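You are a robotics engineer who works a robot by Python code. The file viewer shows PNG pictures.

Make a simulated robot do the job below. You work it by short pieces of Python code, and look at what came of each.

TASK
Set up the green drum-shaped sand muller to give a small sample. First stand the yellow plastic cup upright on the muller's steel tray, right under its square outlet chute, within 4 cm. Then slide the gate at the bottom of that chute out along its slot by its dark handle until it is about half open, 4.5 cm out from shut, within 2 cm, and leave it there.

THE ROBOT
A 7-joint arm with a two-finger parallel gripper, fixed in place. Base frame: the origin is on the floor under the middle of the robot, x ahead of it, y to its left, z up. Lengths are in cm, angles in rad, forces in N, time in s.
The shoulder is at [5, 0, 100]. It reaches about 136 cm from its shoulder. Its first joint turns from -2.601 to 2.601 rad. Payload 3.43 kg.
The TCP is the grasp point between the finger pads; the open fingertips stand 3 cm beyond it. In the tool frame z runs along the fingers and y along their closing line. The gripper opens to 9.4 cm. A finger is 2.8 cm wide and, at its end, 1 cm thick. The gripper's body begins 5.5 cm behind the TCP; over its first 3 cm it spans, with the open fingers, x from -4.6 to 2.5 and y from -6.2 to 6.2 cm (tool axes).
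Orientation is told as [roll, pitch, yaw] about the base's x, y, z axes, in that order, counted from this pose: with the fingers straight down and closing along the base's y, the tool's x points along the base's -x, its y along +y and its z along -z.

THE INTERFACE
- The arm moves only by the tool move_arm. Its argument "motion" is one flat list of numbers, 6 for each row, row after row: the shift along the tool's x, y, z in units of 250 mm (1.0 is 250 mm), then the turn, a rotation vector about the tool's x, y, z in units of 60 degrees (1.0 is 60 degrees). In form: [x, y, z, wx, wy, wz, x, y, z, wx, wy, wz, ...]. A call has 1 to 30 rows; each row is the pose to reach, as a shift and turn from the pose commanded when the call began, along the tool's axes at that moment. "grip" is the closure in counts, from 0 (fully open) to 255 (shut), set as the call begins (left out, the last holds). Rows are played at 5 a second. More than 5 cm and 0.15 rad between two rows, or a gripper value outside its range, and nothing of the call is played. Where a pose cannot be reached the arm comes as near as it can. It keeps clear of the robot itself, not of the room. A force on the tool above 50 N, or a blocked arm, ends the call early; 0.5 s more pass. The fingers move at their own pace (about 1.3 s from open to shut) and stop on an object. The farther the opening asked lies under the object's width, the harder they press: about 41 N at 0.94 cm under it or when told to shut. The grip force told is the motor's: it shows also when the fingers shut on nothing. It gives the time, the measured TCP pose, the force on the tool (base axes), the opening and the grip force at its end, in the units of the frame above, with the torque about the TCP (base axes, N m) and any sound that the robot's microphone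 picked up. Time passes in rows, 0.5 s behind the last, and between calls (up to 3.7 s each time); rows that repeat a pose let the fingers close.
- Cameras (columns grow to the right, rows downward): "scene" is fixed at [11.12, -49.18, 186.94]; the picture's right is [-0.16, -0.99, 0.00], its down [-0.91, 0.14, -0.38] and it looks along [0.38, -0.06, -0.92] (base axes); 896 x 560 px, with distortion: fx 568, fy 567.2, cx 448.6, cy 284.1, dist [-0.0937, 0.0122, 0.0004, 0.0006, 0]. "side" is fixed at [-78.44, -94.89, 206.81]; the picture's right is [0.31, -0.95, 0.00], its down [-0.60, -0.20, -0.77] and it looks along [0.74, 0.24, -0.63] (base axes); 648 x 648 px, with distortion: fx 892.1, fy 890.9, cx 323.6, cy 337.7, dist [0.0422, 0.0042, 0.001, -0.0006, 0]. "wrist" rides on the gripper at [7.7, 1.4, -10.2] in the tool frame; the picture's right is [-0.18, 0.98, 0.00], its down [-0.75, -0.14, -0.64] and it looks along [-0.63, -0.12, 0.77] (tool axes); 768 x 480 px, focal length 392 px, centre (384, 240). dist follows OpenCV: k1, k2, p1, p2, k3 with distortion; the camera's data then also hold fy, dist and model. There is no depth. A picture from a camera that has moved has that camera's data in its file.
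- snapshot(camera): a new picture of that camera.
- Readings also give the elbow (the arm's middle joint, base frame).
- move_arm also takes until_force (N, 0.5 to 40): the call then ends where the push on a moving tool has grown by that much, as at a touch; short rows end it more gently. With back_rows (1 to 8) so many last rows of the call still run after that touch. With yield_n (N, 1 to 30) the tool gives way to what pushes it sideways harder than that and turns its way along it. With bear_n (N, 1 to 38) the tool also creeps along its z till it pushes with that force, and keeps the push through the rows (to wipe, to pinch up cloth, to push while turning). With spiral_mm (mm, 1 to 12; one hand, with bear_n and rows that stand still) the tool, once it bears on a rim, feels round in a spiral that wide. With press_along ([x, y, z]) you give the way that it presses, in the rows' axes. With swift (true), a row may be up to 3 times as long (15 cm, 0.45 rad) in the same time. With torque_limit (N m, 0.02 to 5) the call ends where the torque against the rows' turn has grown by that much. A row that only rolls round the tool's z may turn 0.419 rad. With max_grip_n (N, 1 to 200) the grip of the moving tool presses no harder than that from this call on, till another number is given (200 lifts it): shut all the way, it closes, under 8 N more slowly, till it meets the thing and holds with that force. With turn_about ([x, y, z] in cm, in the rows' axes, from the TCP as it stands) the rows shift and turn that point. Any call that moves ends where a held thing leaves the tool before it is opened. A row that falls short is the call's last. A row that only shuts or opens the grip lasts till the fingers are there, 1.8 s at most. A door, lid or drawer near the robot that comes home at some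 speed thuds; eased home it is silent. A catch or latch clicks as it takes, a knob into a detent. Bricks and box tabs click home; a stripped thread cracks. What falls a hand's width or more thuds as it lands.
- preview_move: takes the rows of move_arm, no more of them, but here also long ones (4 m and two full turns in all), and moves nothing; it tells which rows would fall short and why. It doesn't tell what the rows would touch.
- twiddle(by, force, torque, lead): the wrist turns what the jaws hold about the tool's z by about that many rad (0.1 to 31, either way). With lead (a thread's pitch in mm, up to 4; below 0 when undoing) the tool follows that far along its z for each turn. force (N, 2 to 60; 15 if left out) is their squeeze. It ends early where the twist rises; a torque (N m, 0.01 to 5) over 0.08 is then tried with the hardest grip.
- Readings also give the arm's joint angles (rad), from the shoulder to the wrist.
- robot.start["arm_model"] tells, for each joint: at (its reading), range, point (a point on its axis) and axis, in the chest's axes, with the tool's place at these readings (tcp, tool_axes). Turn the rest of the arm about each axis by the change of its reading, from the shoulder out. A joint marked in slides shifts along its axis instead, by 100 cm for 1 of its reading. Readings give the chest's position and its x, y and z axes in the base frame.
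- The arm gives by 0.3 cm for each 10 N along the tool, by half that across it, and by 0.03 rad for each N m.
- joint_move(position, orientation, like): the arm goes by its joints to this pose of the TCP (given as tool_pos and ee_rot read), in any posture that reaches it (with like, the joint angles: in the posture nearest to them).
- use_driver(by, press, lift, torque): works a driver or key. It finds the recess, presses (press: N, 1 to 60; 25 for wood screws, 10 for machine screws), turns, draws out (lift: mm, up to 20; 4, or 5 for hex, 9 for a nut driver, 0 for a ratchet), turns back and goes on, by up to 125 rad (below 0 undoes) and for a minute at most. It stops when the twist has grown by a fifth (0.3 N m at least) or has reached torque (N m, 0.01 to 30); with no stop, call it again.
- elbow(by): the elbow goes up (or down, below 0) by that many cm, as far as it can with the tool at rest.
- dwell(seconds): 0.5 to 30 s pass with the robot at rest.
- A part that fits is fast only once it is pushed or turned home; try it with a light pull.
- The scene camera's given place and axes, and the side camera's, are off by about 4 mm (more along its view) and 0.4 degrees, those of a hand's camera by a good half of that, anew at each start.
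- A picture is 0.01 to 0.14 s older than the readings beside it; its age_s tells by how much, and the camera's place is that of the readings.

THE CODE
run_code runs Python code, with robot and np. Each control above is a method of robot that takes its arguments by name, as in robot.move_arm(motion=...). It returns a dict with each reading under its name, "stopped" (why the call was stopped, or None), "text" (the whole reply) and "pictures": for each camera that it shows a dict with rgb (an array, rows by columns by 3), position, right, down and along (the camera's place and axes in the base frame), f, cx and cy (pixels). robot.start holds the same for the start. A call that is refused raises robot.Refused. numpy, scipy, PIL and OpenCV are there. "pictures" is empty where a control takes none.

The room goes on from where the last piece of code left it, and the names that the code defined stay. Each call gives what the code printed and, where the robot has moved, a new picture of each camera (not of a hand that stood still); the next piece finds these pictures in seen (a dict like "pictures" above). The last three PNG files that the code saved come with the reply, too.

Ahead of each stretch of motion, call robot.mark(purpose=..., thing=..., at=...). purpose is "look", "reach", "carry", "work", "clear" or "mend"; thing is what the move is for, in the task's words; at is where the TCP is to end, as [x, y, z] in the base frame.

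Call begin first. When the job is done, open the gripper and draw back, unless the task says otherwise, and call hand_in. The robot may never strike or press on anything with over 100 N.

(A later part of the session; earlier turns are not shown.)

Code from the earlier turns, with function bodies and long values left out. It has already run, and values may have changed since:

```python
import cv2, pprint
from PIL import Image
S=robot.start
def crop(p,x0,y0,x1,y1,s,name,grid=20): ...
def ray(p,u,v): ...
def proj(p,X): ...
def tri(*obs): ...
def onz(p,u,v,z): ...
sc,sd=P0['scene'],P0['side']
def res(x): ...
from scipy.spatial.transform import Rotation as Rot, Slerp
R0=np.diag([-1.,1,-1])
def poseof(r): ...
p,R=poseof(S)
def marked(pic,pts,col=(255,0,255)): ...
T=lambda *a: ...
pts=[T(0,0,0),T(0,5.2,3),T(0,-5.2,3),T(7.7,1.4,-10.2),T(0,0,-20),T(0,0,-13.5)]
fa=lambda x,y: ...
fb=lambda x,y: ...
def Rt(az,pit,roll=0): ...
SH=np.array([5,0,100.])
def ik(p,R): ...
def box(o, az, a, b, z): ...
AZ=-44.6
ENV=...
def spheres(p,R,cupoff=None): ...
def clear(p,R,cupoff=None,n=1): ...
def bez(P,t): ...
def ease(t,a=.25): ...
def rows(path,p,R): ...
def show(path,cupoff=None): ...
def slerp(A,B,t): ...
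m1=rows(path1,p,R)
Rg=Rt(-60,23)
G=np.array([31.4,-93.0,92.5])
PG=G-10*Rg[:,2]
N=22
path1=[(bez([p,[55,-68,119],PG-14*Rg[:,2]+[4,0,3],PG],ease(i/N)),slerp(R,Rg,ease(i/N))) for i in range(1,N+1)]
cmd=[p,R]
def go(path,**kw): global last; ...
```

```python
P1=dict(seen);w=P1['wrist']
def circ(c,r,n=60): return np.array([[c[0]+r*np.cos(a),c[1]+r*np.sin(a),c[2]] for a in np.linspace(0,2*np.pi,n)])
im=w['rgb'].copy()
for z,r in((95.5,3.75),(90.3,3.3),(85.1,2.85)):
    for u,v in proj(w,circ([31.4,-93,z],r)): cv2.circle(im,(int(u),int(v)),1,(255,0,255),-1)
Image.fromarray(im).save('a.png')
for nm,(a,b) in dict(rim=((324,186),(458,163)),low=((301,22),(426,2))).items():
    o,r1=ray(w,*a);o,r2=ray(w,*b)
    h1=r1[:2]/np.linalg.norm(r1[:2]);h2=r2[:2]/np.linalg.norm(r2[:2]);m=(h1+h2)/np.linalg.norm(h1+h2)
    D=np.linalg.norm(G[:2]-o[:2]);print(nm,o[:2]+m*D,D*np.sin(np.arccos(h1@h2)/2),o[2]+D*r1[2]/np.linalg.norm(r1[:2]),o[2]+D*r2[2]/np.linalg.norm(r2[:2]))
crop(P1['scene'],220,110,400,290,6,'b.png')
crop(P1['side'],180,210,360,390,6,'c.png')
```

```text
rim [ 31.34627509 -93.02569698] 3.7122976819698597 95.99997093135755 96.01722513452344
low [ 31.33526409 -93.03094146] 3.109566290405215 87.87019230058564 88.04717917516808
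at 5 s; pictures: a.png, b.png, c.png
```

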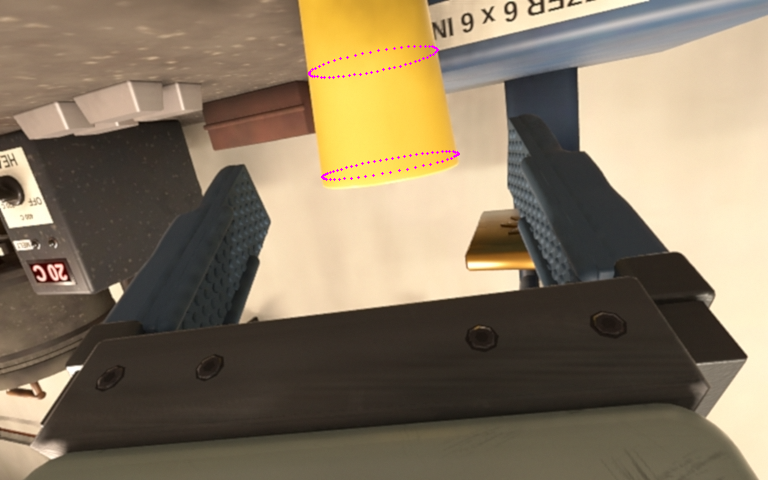

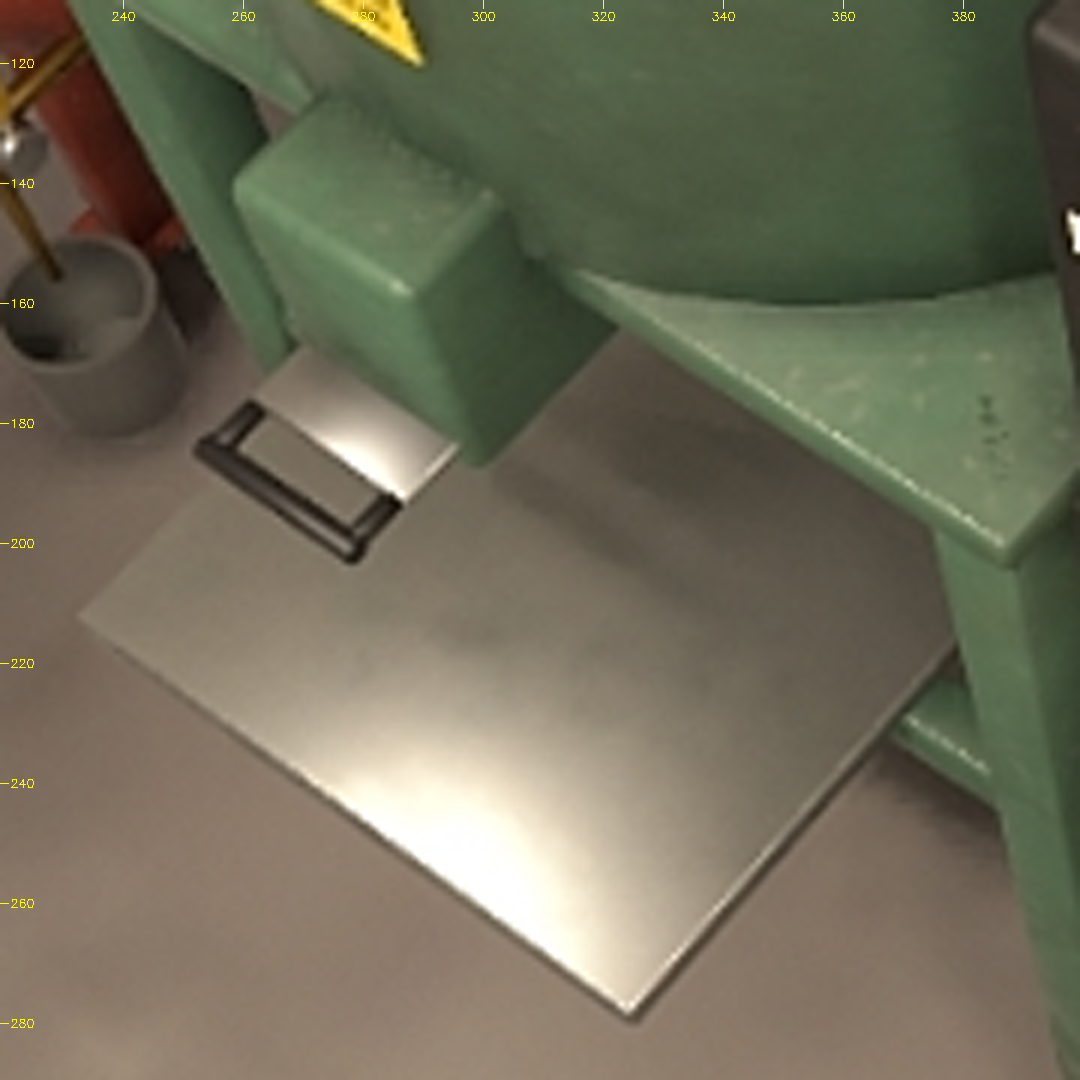

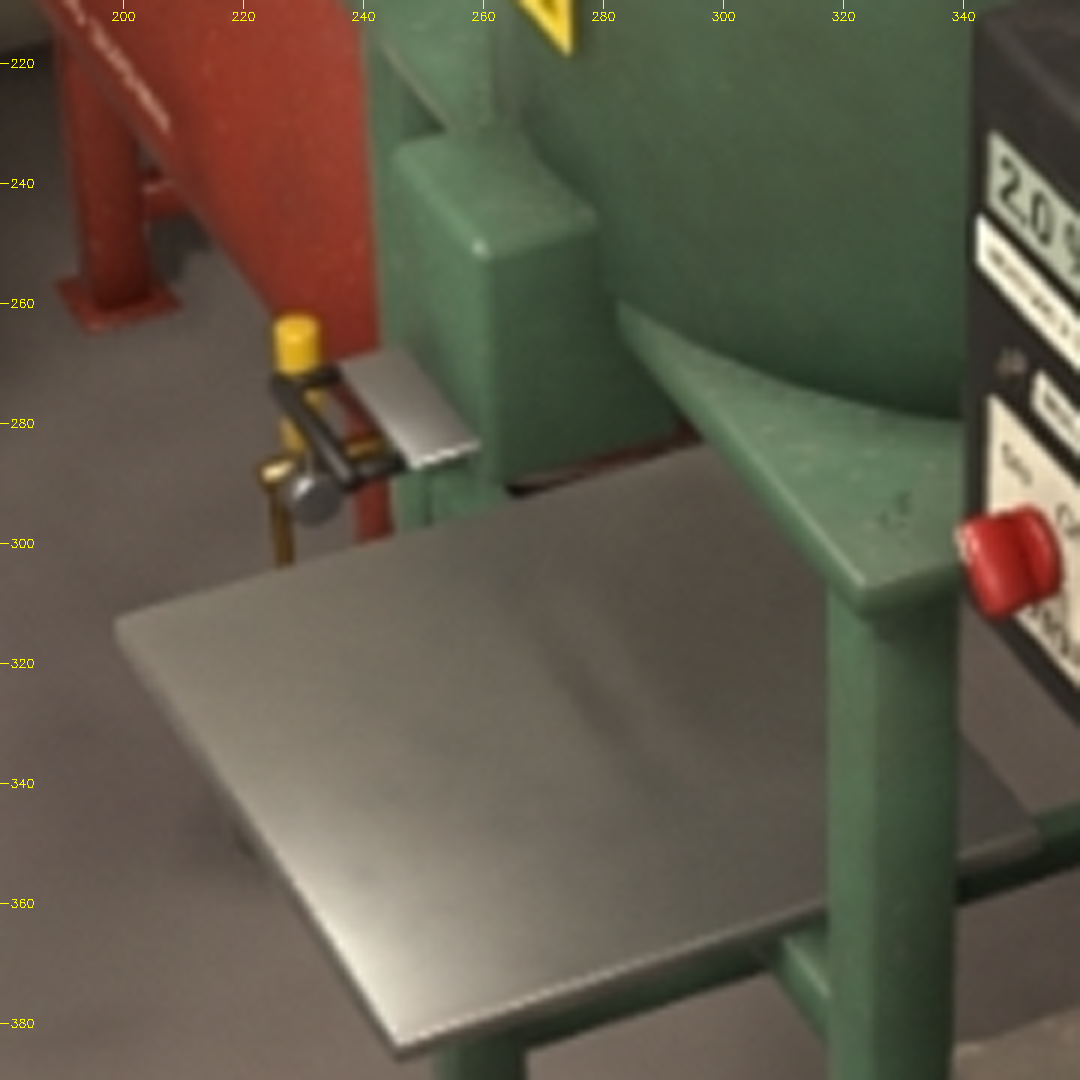

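```python
fa=lambda x,y:(sc,220+x/6-.5,110+y/6-.5)
fb=lambda x,y:(sd,180+x/6-.5,210+y/6-.5)
for n,a,b in [('tray near',(629,1012),(400,1047)),('tray far',(78,615),(116,622)),('chute top far',(236,185),(395,150)),('chute top near',(408,297),(484,250))]: print(n,tri(fa(*a),fb(*b)))
C=np.array([31.35,-93.03]);h=np.array([np.cos(np.radians(-60)),np.sin(np.radians(-60))])
G=np.array([*(C-0.3*h),92.5])
N=8
robot.mark(purpose='reach',thing='yellow plastic cup',at=[float(x) for x in G])
a=cmd[0].copy()
go([(a+(G-a)*ease(i/N,.35),Rg) for i in range(1,N+1)])
if not last['stopped'] and np.linalg.norm(last['wrist_force'])<5:
    go([(G,Rg)],grip=255,max_grip_n=12)
```

```text
tray near (array([ 69.33, -27.35,  60.11]), [0.37, 0.37])
tray far (array([92.06, -4.61, 59.79]), [0.43, 0.43])
chute top far (array([ 90.03, -20.54,  89.26]), [0.36, 0.36])
chute top near (array([ 84.04, -26.62,  89.48]), [0.27, 0.27])
max step 1.87 0.0
clock: 6.6
tool_pos: [31.31, -92.74, 92.44]
ee_rot: [-0.002, -1.167, -1.046]
wrist_force: [-0.4, 0.1, 0.3]
torque: [0.01, -0.02, 0.01]
width: 9.41
gripper_force: 0.1
joint angles: [1.353, 1.574, 0.113, 0.173, 0.609, -0.503, -0.672]
elbow: [19.97, -66.8, 100.12]
joints allow a turn about the tool's z of: [3.665, -2.269]
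chest position: [-0.05, -0.03, 99.94]
chest axes: [[1.0, 0.0, 0.0], [0.0, 1.0, 0.0], [0.0, 0.0, 1.0]]
max step 0 0
clock: 8.6
tool_pos: [31.3, -92.73, 92.45]
ee_rot: [-0.002, -1.167, -1.045]
wrist_force: [0.3, -0.8, -0.3]
mean force: [0.09, -0.04, -0.06]
torque: [0.0, -0.01, -0.01]
width: 7.33
gripper_force: 10.3
joint angles: [1.353, 1.574, 0.113, 0.173, 0.609, -0.503, -0.672]
elbow: [19.86, -66.68, 100.2]
joints allow a turn about the tool's z of: [3.665, -2.269]
chest position: [-0.05, -0.03, 99.94]
chest axes: [[1.0, 0.0, 0.0], [0.0, 1.0, 0.0], [0.0, 0.0, 1.0]]
at 9 s; pictures: scene, wrist, side
```

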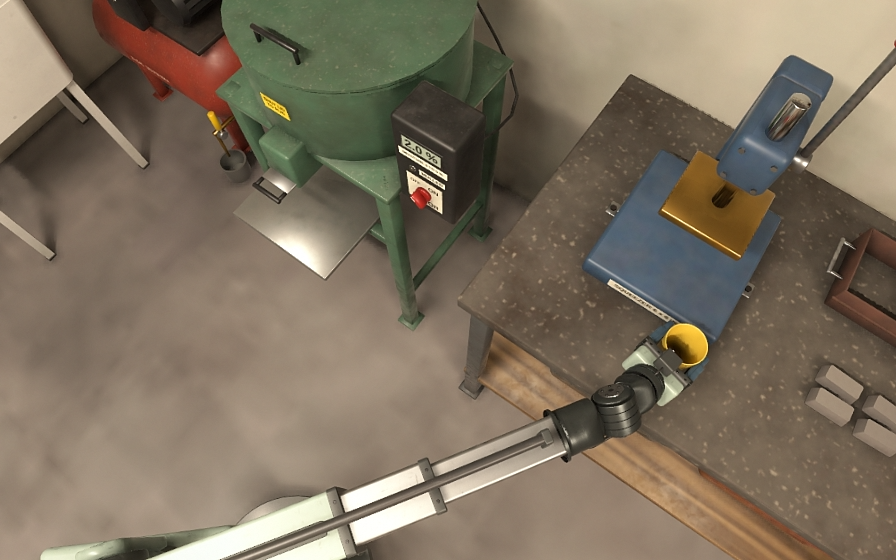

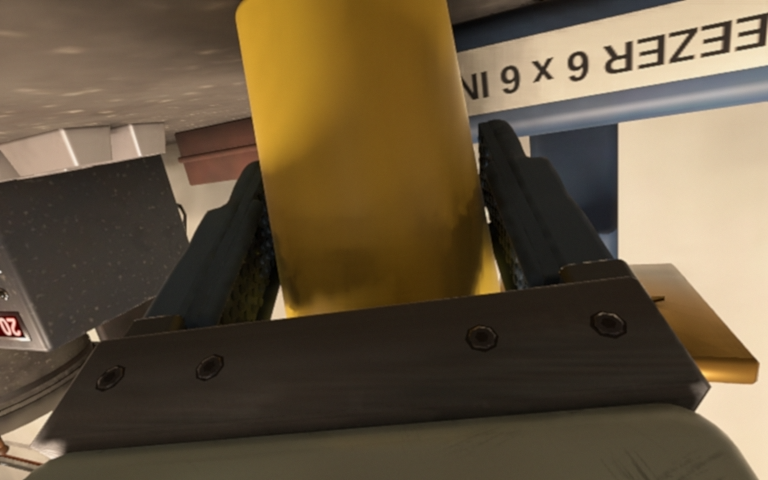

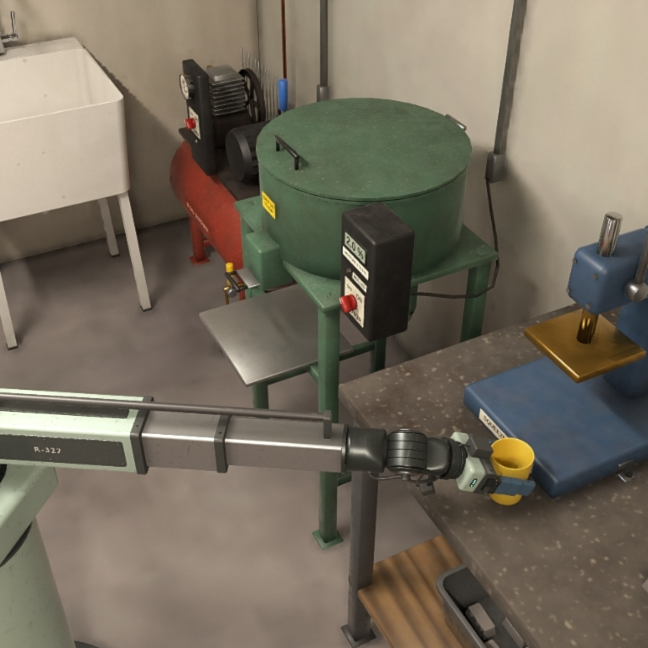

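```python
from scipy.interpolate import CubicSpline
P2=dict(seen)
ENV['tray']=box((69.4,-27.2),AZ,(0,30),(0,32),(59,60.1))
cupoff=[(Rg.T@(np.array([*C,z])-G+[r*np.cos(a),r*np.sin(a),0]),.3) for z,r in((85.3,2.6),(95.7,3.45)) for a in np.arange(8)*np.pi/4]
def spline(W,N,a=.2):
    W=np.array(W,float);s=np.r_[0,np.cumsum(np.linalg.norm(np.diff(W[:,:3],axis=0),axis=1))]
    cs=CubicSpline(s,W,bc_type='natural');print('len',s[-1])
    return [(v[:3],Rt(*v[3:])) for v in (cs(s[-1]*ease(i/N,a)) for i in range(1,N+1))]
W=[[*G,-60,23],[31.8,-90.5,96.5,-60,23],[41,-72,99,-54,23],[55,-50,96.5,-48,23],[63.5,-35,82,-43,23],[69,-27,72,-40,23],[74,-24.5,69.5,-39,23]]
path2=spline(W,30);show(path2,cupoff);m=rows(path2,*cmd);print(robot.preview_move(motion=m)['text'])
def wcam(p,R):
    return dict(position=p+R@[7.7,1.4,-10.2],right=R@[-.183,.983,0],down=R@[-.754,-.14,-.642],along=R@[-.631,-.118,.767],f=392.,cx=384.,cy=240.)
im=P2['wrist']['rgb'].copy()
for u,v in proj(wcam(*path2[-1]),np.array([[84.2,-26.6,77],[90.3,-20.4,77],[96.7,-26.7,77],[90.6,-32.9,77],[80.2,-22,79.7],[86,-16.3,79.7],[92,-4.6,60]])):
    print(round(u),round(v));cv2.circle(im,(int(u),int(v)),4,(255,0,255),-1)
Image.fromarray(im).save('a.png')
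```

```text
len 94.2355286667235
[ 31.2 -92.6  92.8] [ 1.35  1.58 78.55  0.61 -0.51 -0.67] [(0.2, 'cup', 'bench'), (2.3, 'cam', 'bench')]
[ 31.3 -92.2  93.7] [ 1.35  1.59 78.15  0.59 -0.51 -0.65] [(1.1, 'cup', 'bench'), (3.2, 'cam', 'bench')]
[ 31.5 -91.4  95.2] [ 1.34  1.61 77.47  0.57 -0.53 -0.62] [(2.6, 'cup', 'bench'), (4.3, 'cup', 'blue')]
[ 31.9 -90.2  96.9] [ 1.34  1.63 76.44  0.53 -0.54 -0.59] [(4.3, 'cup', 'bench'), (4.9, 'cup', 'blue')]
[ 32.7 -88.2  98.5] [ 1.32  1.65 74.86  0.51 -0.56 -0.55] [(5.8, 'cup', 'blue'), (5.9, 'cup', 'bench')]
[ 34.  -85.3  99.5] [ 1.3   1.67 72.58  0.48 -0.57 -0.52] [(6.9, 'cup', 'bench'), (7.1, 'cup', 'blue')]
[ 35.7 -81.7  99.8] [ 1.27  1.68 69.79  0.46 -0.57 -0.5 ] [(7.2, 'cup', 'bench'), (8.3, 'cup', 'blue')]
[ 37.7 -77.8  99.6] [ 1.23  1.68 66.88  0.43 -0.57 -0.47] [(7.0, 'cup', 'bench'), (9.4, 'cup', 'blue')]
[ 39.9 -73.9  99.2] [ 1.18  1.68 64.05  0.4  -0.56 -0.43] [(6.6, 'cup', 'bench'), (10.5, 'cup', 'blue')]
[ 42.2 -70.   98.9] [ 1.13  1.68 61.5   0.36 -0.55 -0.39] [(6.3, 'cup', 'bench'), (11.4, 'finger', 'bench')]
[ 44.4 -66.4  98.7] [ 1.07  1.68 59.3   0.3  -0.54 -0.32] [(6.1, 'cup', 'bench'), (11.3, 'finger', 'bench')]
[ 46.6 -62.9  98.7] [ 1.02  1.68 57.44  0.22 -0.53 -0.24] [(6.1, 'cup', 'bench'), (11.2, 'finger', 'bench')]
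[ 48.7 -59.6  98.6] [ 0.96  1.69 55.88  0.14 -0.52 -0.15] [(6.0, 'cup', 'bench'), (9.3, 'finger', 'ctl')]
[ 50.8 -56.4  98.3] [ 0.9   1.68 54.58  0.06 -0.51 -0.06] [(5.7, 'cup', 'bench'), (7.2, 'finger', 'ctl')]
[ 52.8 -53.3  97.7] [ 0.84  1.67 53.51 -0.03 -0.51  0.04] [(5.7, 'cup', 'bench'), (6.6, 'finger', 'ctl')]
[ 54.7 -50.4  96.7] [ 0.78  1.66 52.63 -0.12 -0.49  0.14] [(7.0, 'cup', 'ctl'), (7.1, 'cup', 'bench')]
[ 56.5 -47.6  95.1] [ 0.72  1.63 51.92 -0.22 -0.47  0.24] [(7.6, 'cup', 'ctl'), (8.1, 'finger', 'ctl')]
[ 58.2 -44.9  93.1] [ 0.66  1.59 51.38 -0.32 -0.44  0.35] [(8.3, 'cup', 'ctl'), (8.9, 'finger', 'ctl')]
[ 59.7 -42.3  90.6] [ 0.61  1.54 51.04 -0.44 -0.41  0.48] [(9.0, 'cup', 'ctl'), (9.7, 'finger', 'ctl')]
[ 61.2 -39.7  87.8] [ 0.56  1.49 50.92 -0.58 -0.38  0.64] [(9.8, 'cup', 'ctl'), (10.6, 'finger', 'ctl')]
[ 62.5 -37.2  84.8] [ 0.51  1.43 51.04 -0.74 -0.36  0.81] [(10.7, 'cup', 'ctl'), (11.1, 'cup', 'deck')]
[ 63.6 -34.7  81.7] [ 0.46  1.36 51.39 -0.92 -0.34  1.01] [(11.3, 'cup', 'deck'), (11.3, 'cup', 'leg')]
[ 64.7 -32.3  78.5] [ 0.41  1.3  52.01 -1.11 -0.33  1.21] [(11.7, 'cup', 'tray'), (12.2, 'cup', 'deck')]
[ 66.  -29.9  75.5] [ 0.36  1.25 53.12 -1.27 -0.34  1.4 ] [(8.1, 'cup', 'tray'), (10.4, 'finger', 'gate')]
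[ 67.7 -28.   73.1] [ 0.32  1.22 54.71 -1.37 -0.36  1.52] [(5.5, 'cup', 'tray'), (9.2, 'finger', 'gate')]
[ 69.6 -26.6  71.6] [ 0.29  1.2  56.52 -1.42 -0.38  1.58] [(4.0, 'cup', 'tray'), (8.4, 'finger', 'gate')]
[ 71.4 -25.6  70.6] [ 0.26  1.19 58.21 -1.43 -0.4   1.6 ] [(3.0, 'cup', 'tray'), (7.5, 'cup', 'gate')]
[ 72.8 -25.   70. ] [ 0.24  1.19 59.52 -1.44 -0.41  1.61] [(2.4, 'cup', 'tray'), (6.9, 'cup', 'gate')]
[ 73.7 -24.6  69.6] [ 0.23  1.19 60.33 -1.44 -0.41  1.61] [(2.0, 'cup', 'tray'), (6.8, 'cup', 'gate')]
[ 74.  -24.5  69.5] [ 0.23  1.19 60.6  -1.44 -0.41  1.62] [(1.9, 'cup', 'tray'), (6.7, 'cup', 'gate')]
max step 4.53 0.025
every row is in reach
497 293
644 268
570 229
463 247
551 398
726 368
1543 -399
at 9 s; pictures: scene, wrist, side, a.png
```

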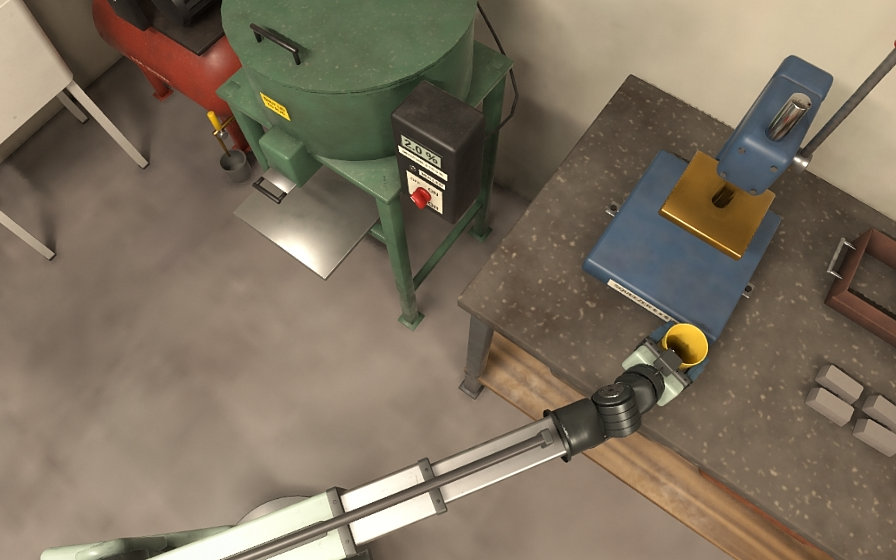

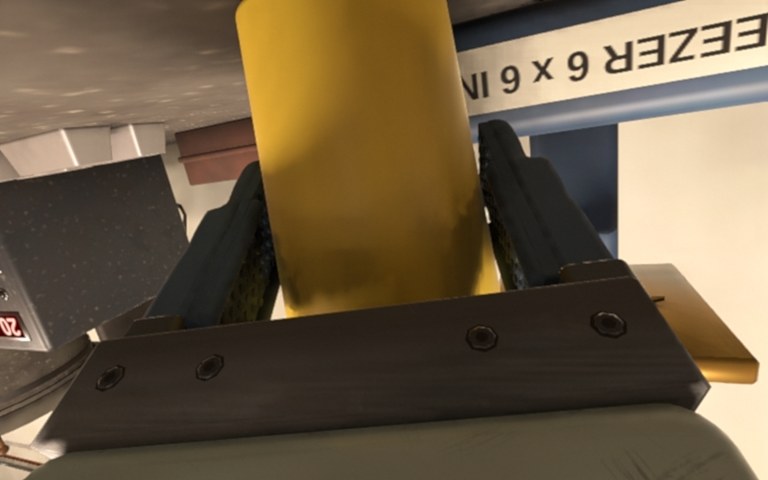

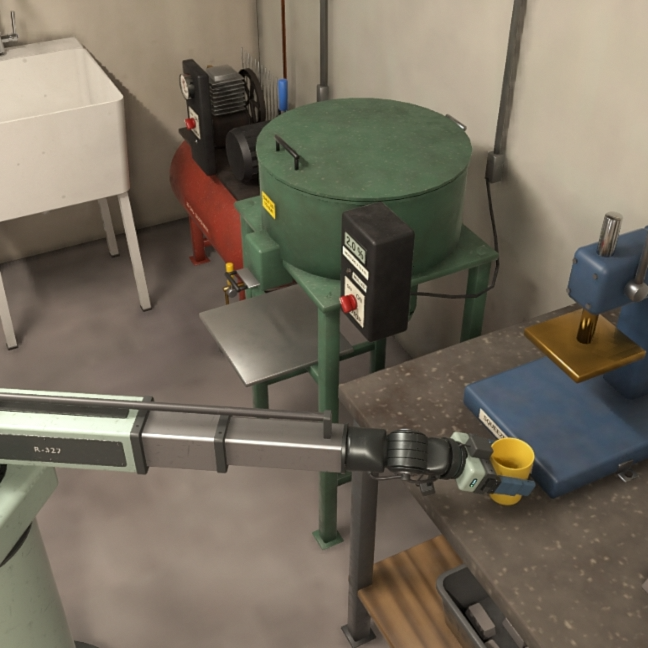

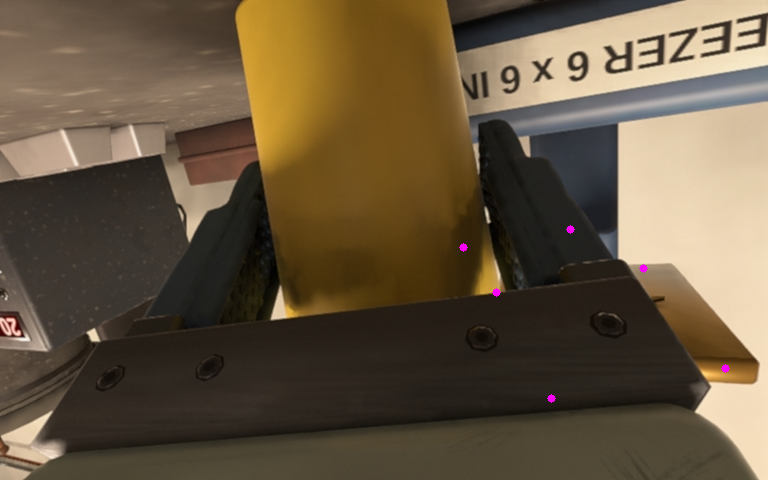

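```python
W=[[*G,-60,23],[31.8,-90.5,96.2,-60,23],[41,-72,99,-55,23],[55.3,-50.2,96.5,-50,23],[63,-36.5,83.5,-47,23],[66.8,-29.8,74.5,-45,23]]
path2=spline(W,29)
print([ (round(ik(*q)[0][2],1),clear(*q,cupoff)[0][0]) for q in path2])
print(proj(wcam(*path2[-1]),np.array([[84.2,-26.6,77],[90.3,-20.4,77],[96.7,-26.7,77],[90.6,-32.9,77],[80.2,-22,79.7],[86,-16.3,79.7]])).round())
assert min(ik(*q)[0][2] for q in path2)>50.5 and min(clear(*q,cupoff)[0][0] for q in path2[5:])>4.5
robot.mark(purpose='carry',thing='yellow plastic cup',at=[66.8,-29.8,74.5])
go(path2);
```

```text
len 83.66529494130864
[(np.float64(78.5), 0.2), (np.float64(78.1), 1.0), (np.float64(77.4), 2.4), (np.float64(76.4), 4.0), (np.float64(74.9), 5.5), (np.float64(72.7), 6.6), (np.float64(70.1), 7.0), (np.float64(67.5), 7.0), (np.float64(64.9), 6.7), (np.float64(62.5), 6.4), (np.float64(60.4), 6.2), (np.float64(58.6), 6.2), (np.float64(57.1), 6.2), (np.float64(55.8), 6.1), (np.float64(54.7), 5.7), (np.float64(53.8), 5.8), (np.float64(53.0), 6.7), (np.float64(52.3), 7.2), (np.float64(51.8), 7.9), (np.float64(51.4), 8.7), (np.float64(51.3), 9.4), (np.float64(51.4), 10.2), (np.float64(51.8), 10.7), (np.float64(52.4), 11.1), (np.float64(53.0), 11.5), (np.float64(53.7), 9.5), (np.float64(54.1), 8.1), (np.float64(54.4), 7.3), (np.float64(54.5), 7.0)]
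[[668. 181.]
 [848. 155.]
 [720. 144.]
 [596. 163.]
 [767. 266.]
 [992. 238.]]
max step 4.11 0.019
clock: 14.8
tool_pos: [66.91, -29.74, 74.44]
ee_rot: [-0.002, -1.163, -0.786]
wrist_force: [0.2, -0.7, -0.1]
torque: [-0.01, -0.01, 0.02]
width: 7.33
gripper_force: 10.1
joint angles: [0.33, 1.241, 0.019, 0.028, -1.314, -0.433, 1.48]
elbow: [45.07, -13.75, 85.34]
joints allow a turn about the tool's z of: [1.396, -4.538]
chest position: [-0.05, -0.03, 99.94]
chest axes: [[1.0, 0.0, 0.0], [0.0, 1.0, 0.0], [0.0, 0.0, 1.0]]
at 15 s; pictures: scene, wrist, side
```

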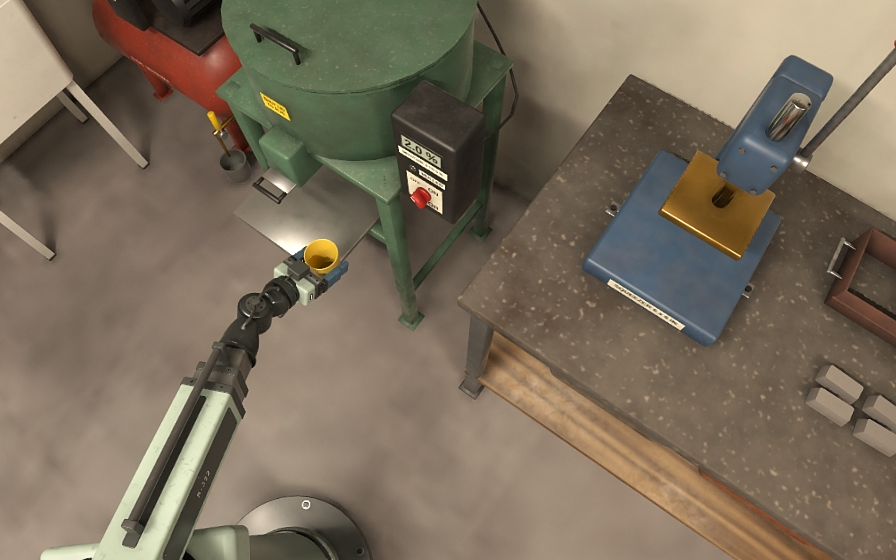

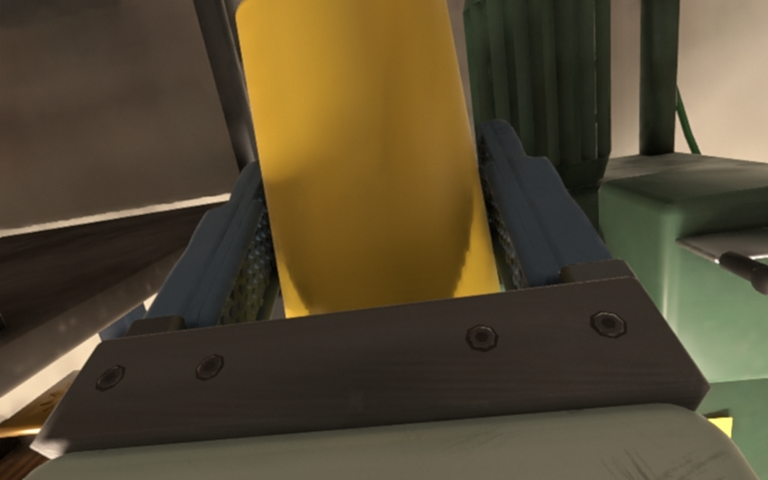

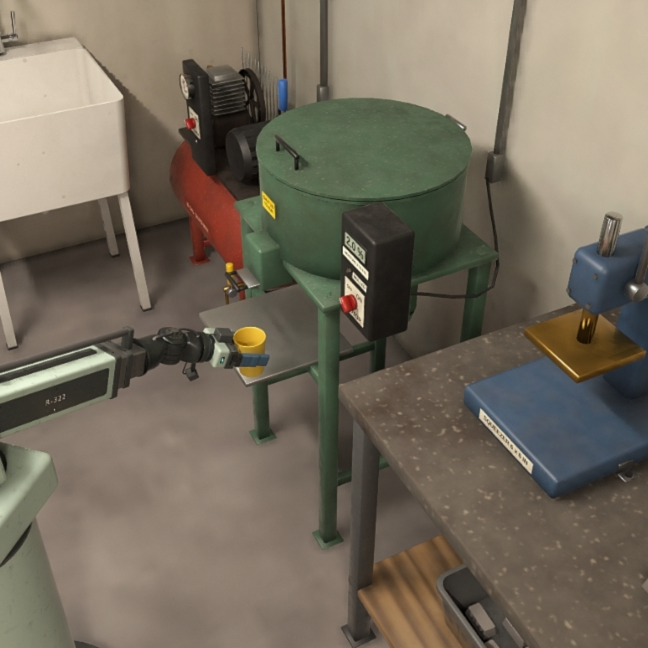

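```python
P3=dict(seen);w=P3['wrist']
q=dict(w);q['rgb']=(255*(w['rgb']/255.)**.6).astype(np.uint8)
crop(q,570,120,768,320,5,'a.png')
fa=lambda x,y:(sc,220+x/6-.5,110+y/6-.5)
fb=lambda x,y:(sd,180+x/6-.5,210+y/6-.5)
print('gate root',tri(fa(459,448),(w,677,241)),tri(fb(477,445),(w,677,241)),tri(fa(459,448),fb(477,445),(w,677,241)))
print('chute corner',tri(fa(476,466),(w,668,205)),tri(fb(497,487),(w,668,205)))
for z in(77.5,78,78.3): print(z,[onz(w,*a,z) for a in[(668,203),(600,182),(735,163)]])
p,R=poseof(last)
rimc=p+R@Rg.T@(np.array([*C,96])-G);print(rimc)
crop(marked(P3['scene'],circ(rimc,3.72,24)),270,220,370,320,8,'b.png',10)
crop(marked(P3['side'],np.r_[circ(rimc,3.72,24),circ(rimc-[0,0,11],2.9,16)]),190,300,290,400,8,'c.png',10)
```

```text
gate root (array([ 84.11, -26.27,  80.14]), [0.07, 0.07]) (array([ 83.53, -25.91,  80.04]), [0.16, 0.16]) (array([ 83.86, -26.07,  80.09]), [0.36, 0.41, 0.07])
chute corner (array([ 84.44, -26.65,  78.24]), [0.11, 0.11]) (array([ 83.69, -26.52,  78.04]), [0.05, 0.05])
77.5 [array([ 82.19, -26.17,  77.5 ]), array([ 87.13, -31.38,  77.5 ]), array([ 92.59, -25.34,  77.5 ])]
78 [array([ 84.06, -26.66,  78.  ]), array([ 89.4 , -32.29,  78.  ]), array([ 95.3 , -25.76,  78.  ])]
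78.3 [array([ 85.17, -26.95,  78.3 ]), array([ 90.76, -32.84,  78.3 ]), array([ 96.92, -26.01,  78.3 ])]
[ 67.13930268 -29.96649003  77.93801694]
at 15 s; pictures: a.png, b.png, c.png
```

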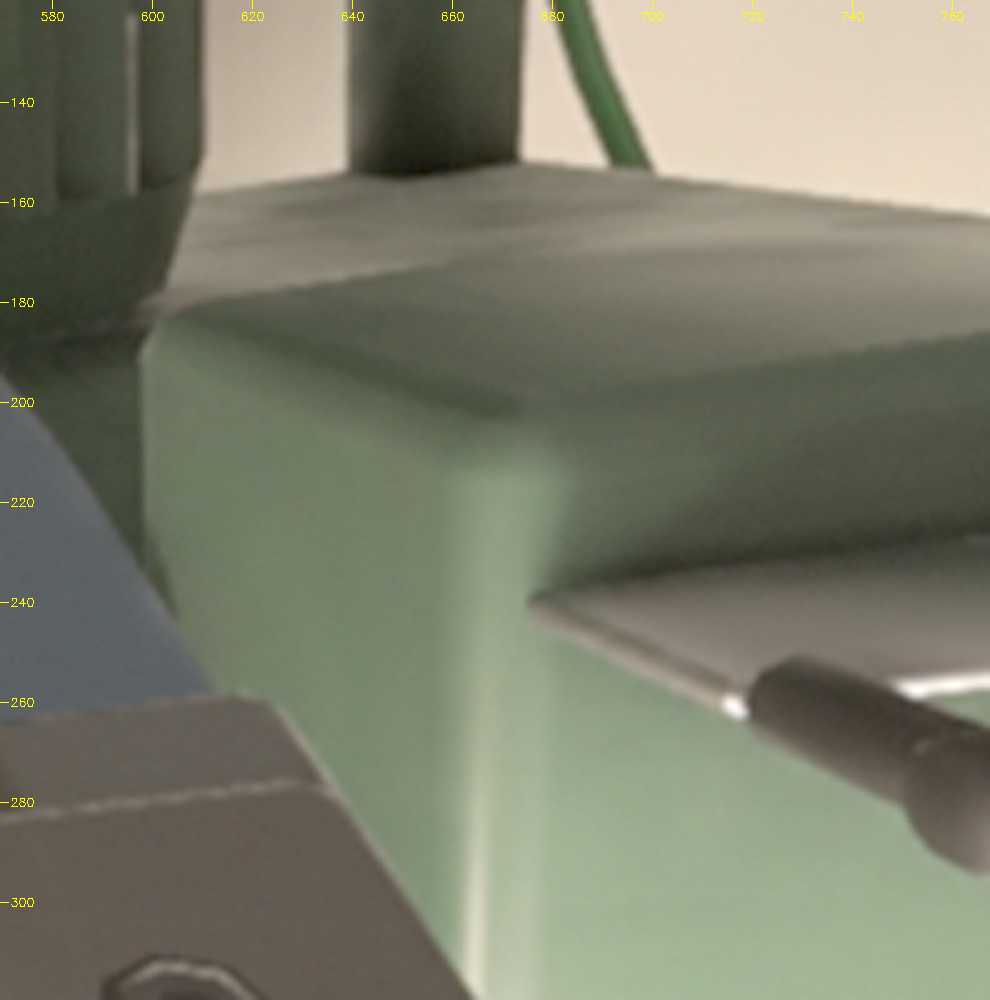

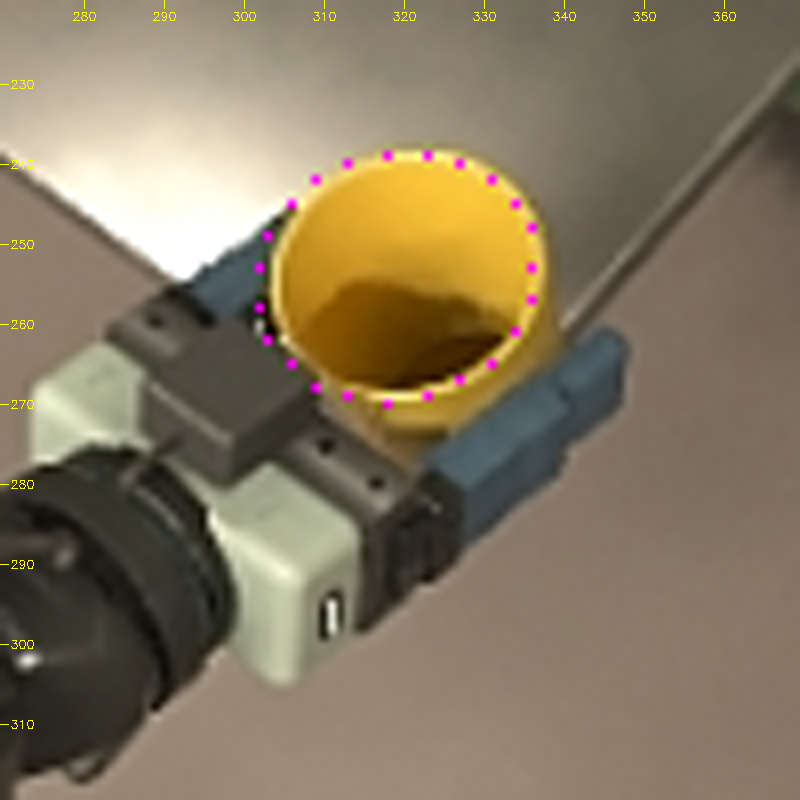

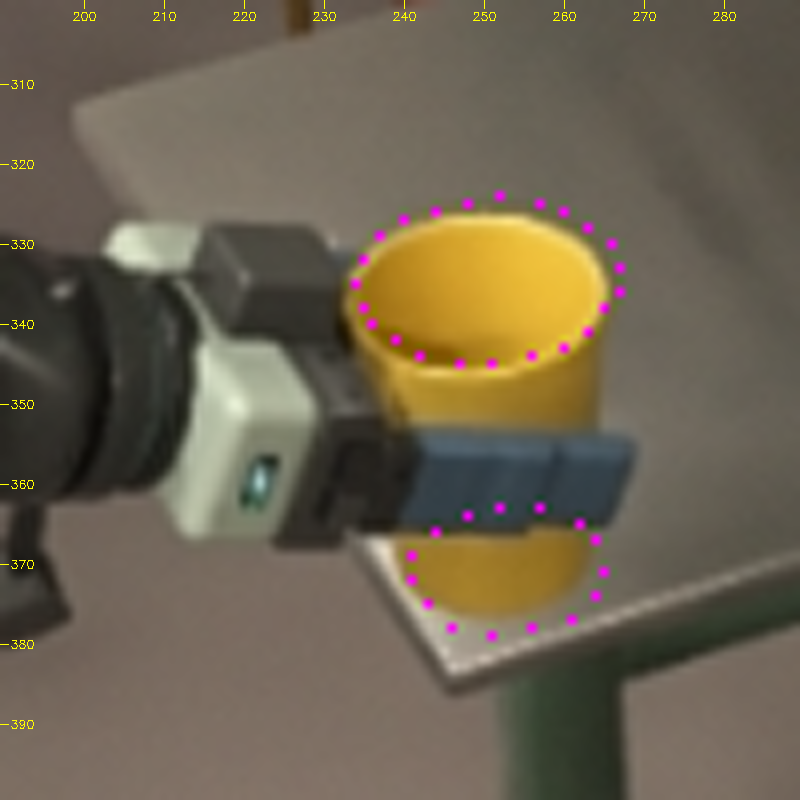

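```python
ENV['chute']=box((83.9,-26.7),AZ,(0,8.6),(0,9.2),(77.8,89.6));ENV['gate']=box((83.9,-26.5),AZ,(-6.5,0),(0,9),(79.3,80.6))
nin=np.array([np.cos(np.radians(AZ)),np.sin(np.radians(AZ)),0]);tl=np.array([-nin[1],nin[0],0])
CH=np.array([90.15,-26.35,0]);Rp=Rt(-45,23)
A=CH-0.3*nin+[0,0,68.7];a=cmd[0].copy();N=14
path3=[(bez([a,[71,-25.5,69.5],[82,-24.5,69.2],A],ease(i/N,.35)),Rp) for i in range(1,N+1)]
show(path3,cupoff)
assert min(clear(*q,cupoff)[0][0] for q in path3)>1
robot.mark(purpose='carry',thing='yellow plastic cup',at=[float(A[0]),float(A[1]),67.4])
go(path3);
```

```text
[ 66.9 -29.7  74.3] [ 0.33  1.24 54.67 -1.33 -0.43  1.5 ] [(6.8, 'cup', 'tray'), (9.3, 'finger', 'gate')]
[ 67.4 -29.2  73.9] [ 0.32  1.23 55.12 -1.35 -0.44  1.52] [(6.3, 'cup', 'tray'), (9.0, 'finger', 'gate')]
[ 68.3 -28.6  73.1] [ 0.3   1.22 55.96 -1.36 -0.45  1.54] [(5.5, 'cup', 'tray'), (8.4, 'finger', 'gate')]
[ 69.7 -27.8  72.2] [ 0.28  1.22 57.3  -1.38 -0.47  1.57] [(4.6, 'cup', 'tray'), (7.8, 'finger', 'gate')]
[ 71.7 -26.9  71.3] [ 0.25  1.21 59.28 -1.39 -0.49  1.59] [(3.7, 'cup', 'tray'), (6.3, 'body', 'gate')]
[ 74.2 -26.2  70.5] [ 0.23  1.21 61.69 -1.39 -0.52  1.6 ] [(2.9, 'cup', 'tray'), (4.8, 'body', 'gate')]
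[ 77.  -25.7  69.9] [ 0.21  1.22 64.29 -1.38 -0.53  1.59] [(2.3, 'cup', 'tray'), (3.8, 'body', 'gate')]
[ 79.8 -25.5  69.5] [ 0.2   1.23 67.02 -1.36 -0.55  1.58] [(1.9, 'cup', 'tray'), (3.3, 'body', 'gate')]
[ 82.8 -25.4  69.2] [ 0.19  1.24 69.81 -1.35 -0.56  1.57] [(1.6, 'cup', 'tray'), (2.8, 'body', 'gate')]
[ 85.4 -25.5  69. ] [ 0.18  1.24 72.38 -1.33 -0.57  1.55] [(1.4, 'cup', 'tray'), (2.2, 'body', 'gate')]
[ 87.5 -25.7  68.9] [ 0.18  1.25 74.34 -1.32 -0.57  1.54] [(1.3, 'cup', 'tray'), (2.1, 'body', 'gate')]
[ 88.9 -25.9  68.8] [ 0.18  1.26 75.71 -1.31 -0.57  1.53] [(1.2, 'cup', 'tray'), (2.1, 'flange', 'gate')]
[ 89.7 -26.1  68.7] [ 0.18  1.26 76.52 -1.31 -0.57  1.53] [(1.1, 'cup', 'tray'), (1.9, 'flange', 'gate')]
[ 89.9 -26.1  68.7] [ 0.18  1.26 76.79 -1.31 -0.57  1.53] [(1.1, 'cup', 'tray'), (1.9, 'flange', 'gate')]
max step 2.94 0
clock: 18.1
tool_pos: [89.95, -26.25, 68.57]
ee_rot: [-0.002, -1.163, -0.786]
wrist_force: [0.0, 0.6, 0.0]
torque: [0.03, 0.01, 0.01]
width: 7.33
gripper_force: 10.0
joint angles: [0.182, 1.26, 0.131, 0.138, -1.3, -0.574, 1.518]
elbow: [67.6, -11.52, 79.18]
joints allow a turn about the tool's z of: [1.396, -4.538]
chest position: [-0.05, -0.03, 99.94]
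chest axes: [[1.0, 0.0, 0.0], [0.0, 1.0, 0.0], [0.0, 0.0, 1.0]]
at 18 s; pictures: scene, wrist, side
```

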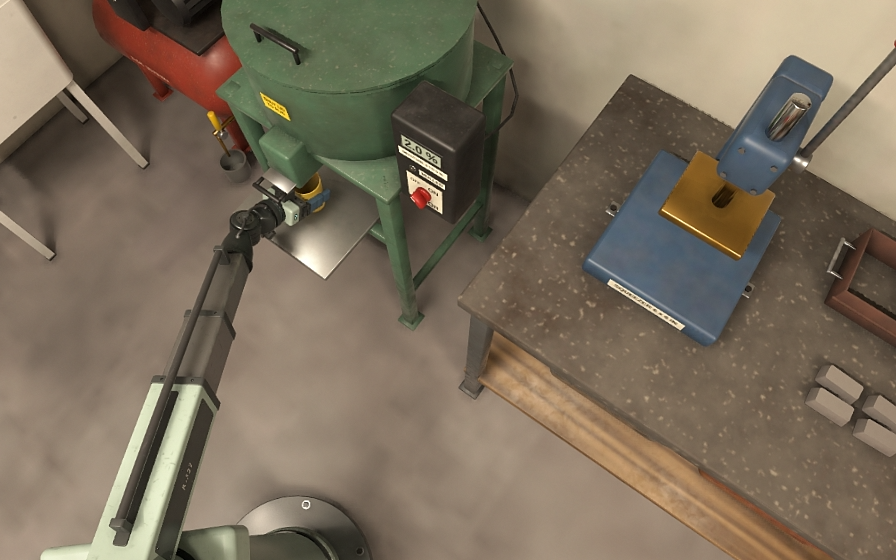

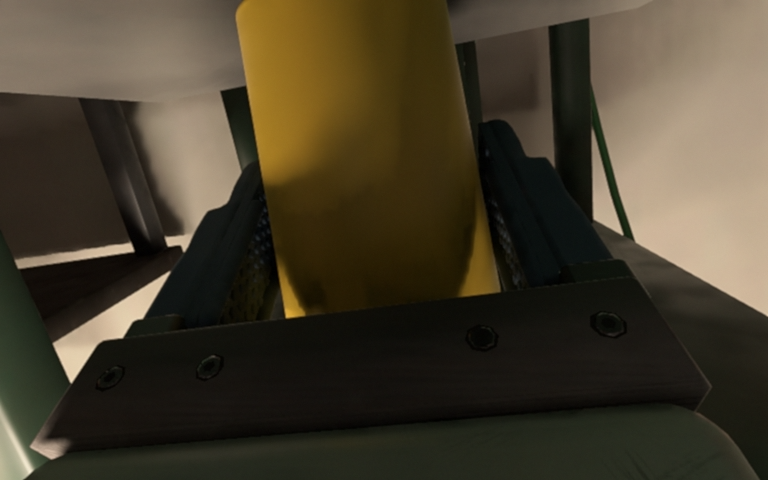

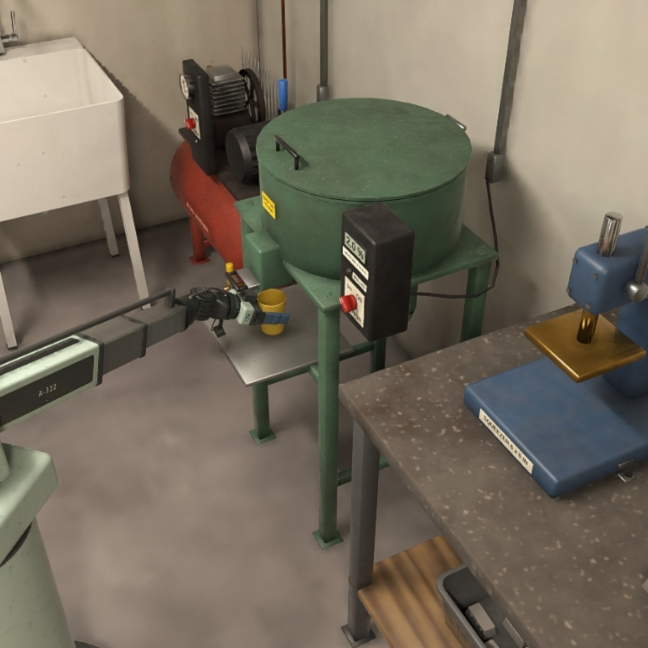

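```python
a=cmd[0].copy()
go([(a-[0,0,.22*i],Rp) for i in range(1,10)],until_force=2.5);
crop(last['pictures']['side'],190,240,320,370,7,'a.png',10)
```

```text
max step 0.22 0
clock: 19.5
tool_pos: [89.87, -26.21, 67.96]
ee_rot: [-0.002, -1.163, -0.786]
wrist_force: [0.2, 0.5, -0.6]
torque: [0.0, 0.0, 0.01]
width: 7.33
gripper_force: 10.4
joint angles: [0.182, 1.251, 0.131, 0.14, -1.312, -0.572, 1.534]
elbow: [67.7, -11.52, 78.83]
joints allow a turn about the tool's z of: [1.396, -4.538]
chest position: [-0.05, -0.03, 99.94]
chest axes: [[1.0, 0.0, 0.0], [0.0, 1.0, 0.0], [0.0, 0.0, 1.0]]
stopped in row 5: the force on the tool changed by as much as was asked; the commanded pose now lies on the row's line, as far along as the tool got
Traceback (most recent call last):
  File "code13", line 4, in <module>
    crop(last['pictures']['side'],190,240,320,370,7,'a.png',10)
         ~~~~~~~~~~~~~~~~^^^^^^^^
KeyError: 'side'
at 19 s; pictures: scene, wrist, side
```

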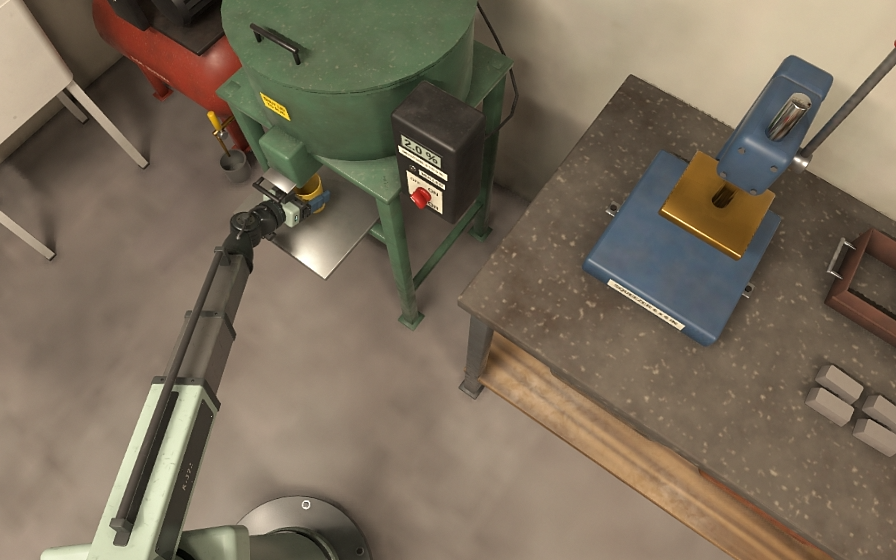

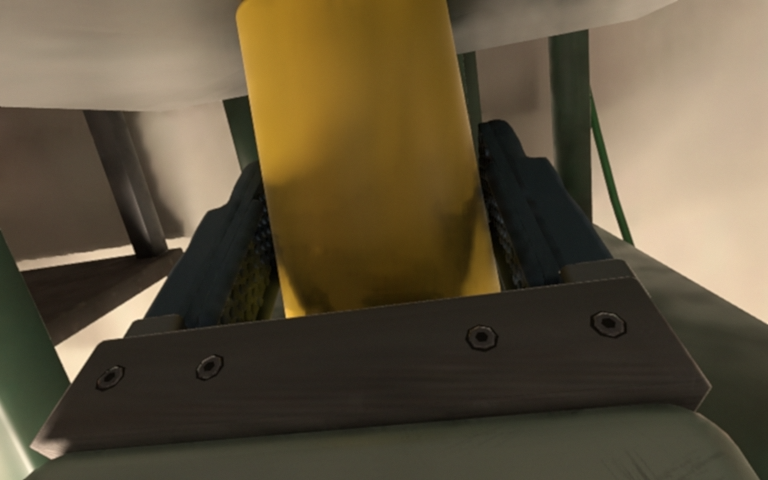

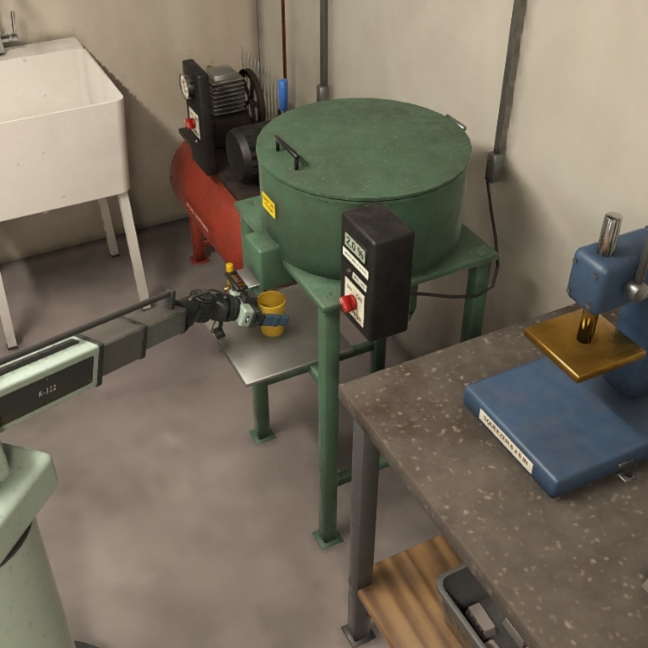

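```python
P4=dict(seen);w=P4['wrist']
def onplane(p,u,v,X,n):
    o,r=ray(p,u,v);return (o+r*((np.array(X)-o)@n)/(r@n)).round(2)
for z in(60,60.5):
    bk=onz(sd,353,348,z);print('back',bk,[onplane(w,*a,bk,nin) for a in[(460,52),(550,36),(630,21),(225,98)]])
w2=P2['wrist']
print('blue foot',[onplane(w2,*a,[32.6,-100.9,0],nin) for a in[(460,25),(600,2)]])
p,R=poseof(last);print('cup bottom',[onplane(w,*a,p+.3*nin,nin) for a in[(236,14),(243,0)]])
def g(p,x0,y0,x1,y1): return cv2.resize((255*(p['rgb'][y0:y1,x0:x1]/255.)**.6).astype(np.uint8),None,fx=2,fy=2,interpolation=cv2.INTER_CUBIC)
Image.fromarray(np.vstack([g(q['wrist'],130,0,700,130) for q in(P2,P3,P4)])).save('a.png')
crop(P4['side'],190,240,320,370,7,'b.png',10)
print(robot.snapshot(camera='wrist')['text'])
```

```text
back [ 90.44 -47.88  60.  ] [array([104.45, -33.67,  61.32]), array([108.37, -29.7 ,  61.42]), array([111.67, -26.35,  61.45]), array([ 93.08, -45.2 ,  61.31])]
back [ 89.87 -48.04  60.5 ] [array([104.22, -33.49,  61.36]), array([108.09, -29.56,  61.45]), array([111.36, -26.24,  61.49]), array([ 92.97, -44.9 ,  61.34])]
blue foot [array([ 37.47, -95.96,  86.04]), array([ 41.06, -92.32,  86.47])]
cup bottom [array([ 87.86, -28.68,  61.12]), array([ 88.08, -28.46,  60.81])]
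taken
at 19 s; pictures: a.png, b.png
```

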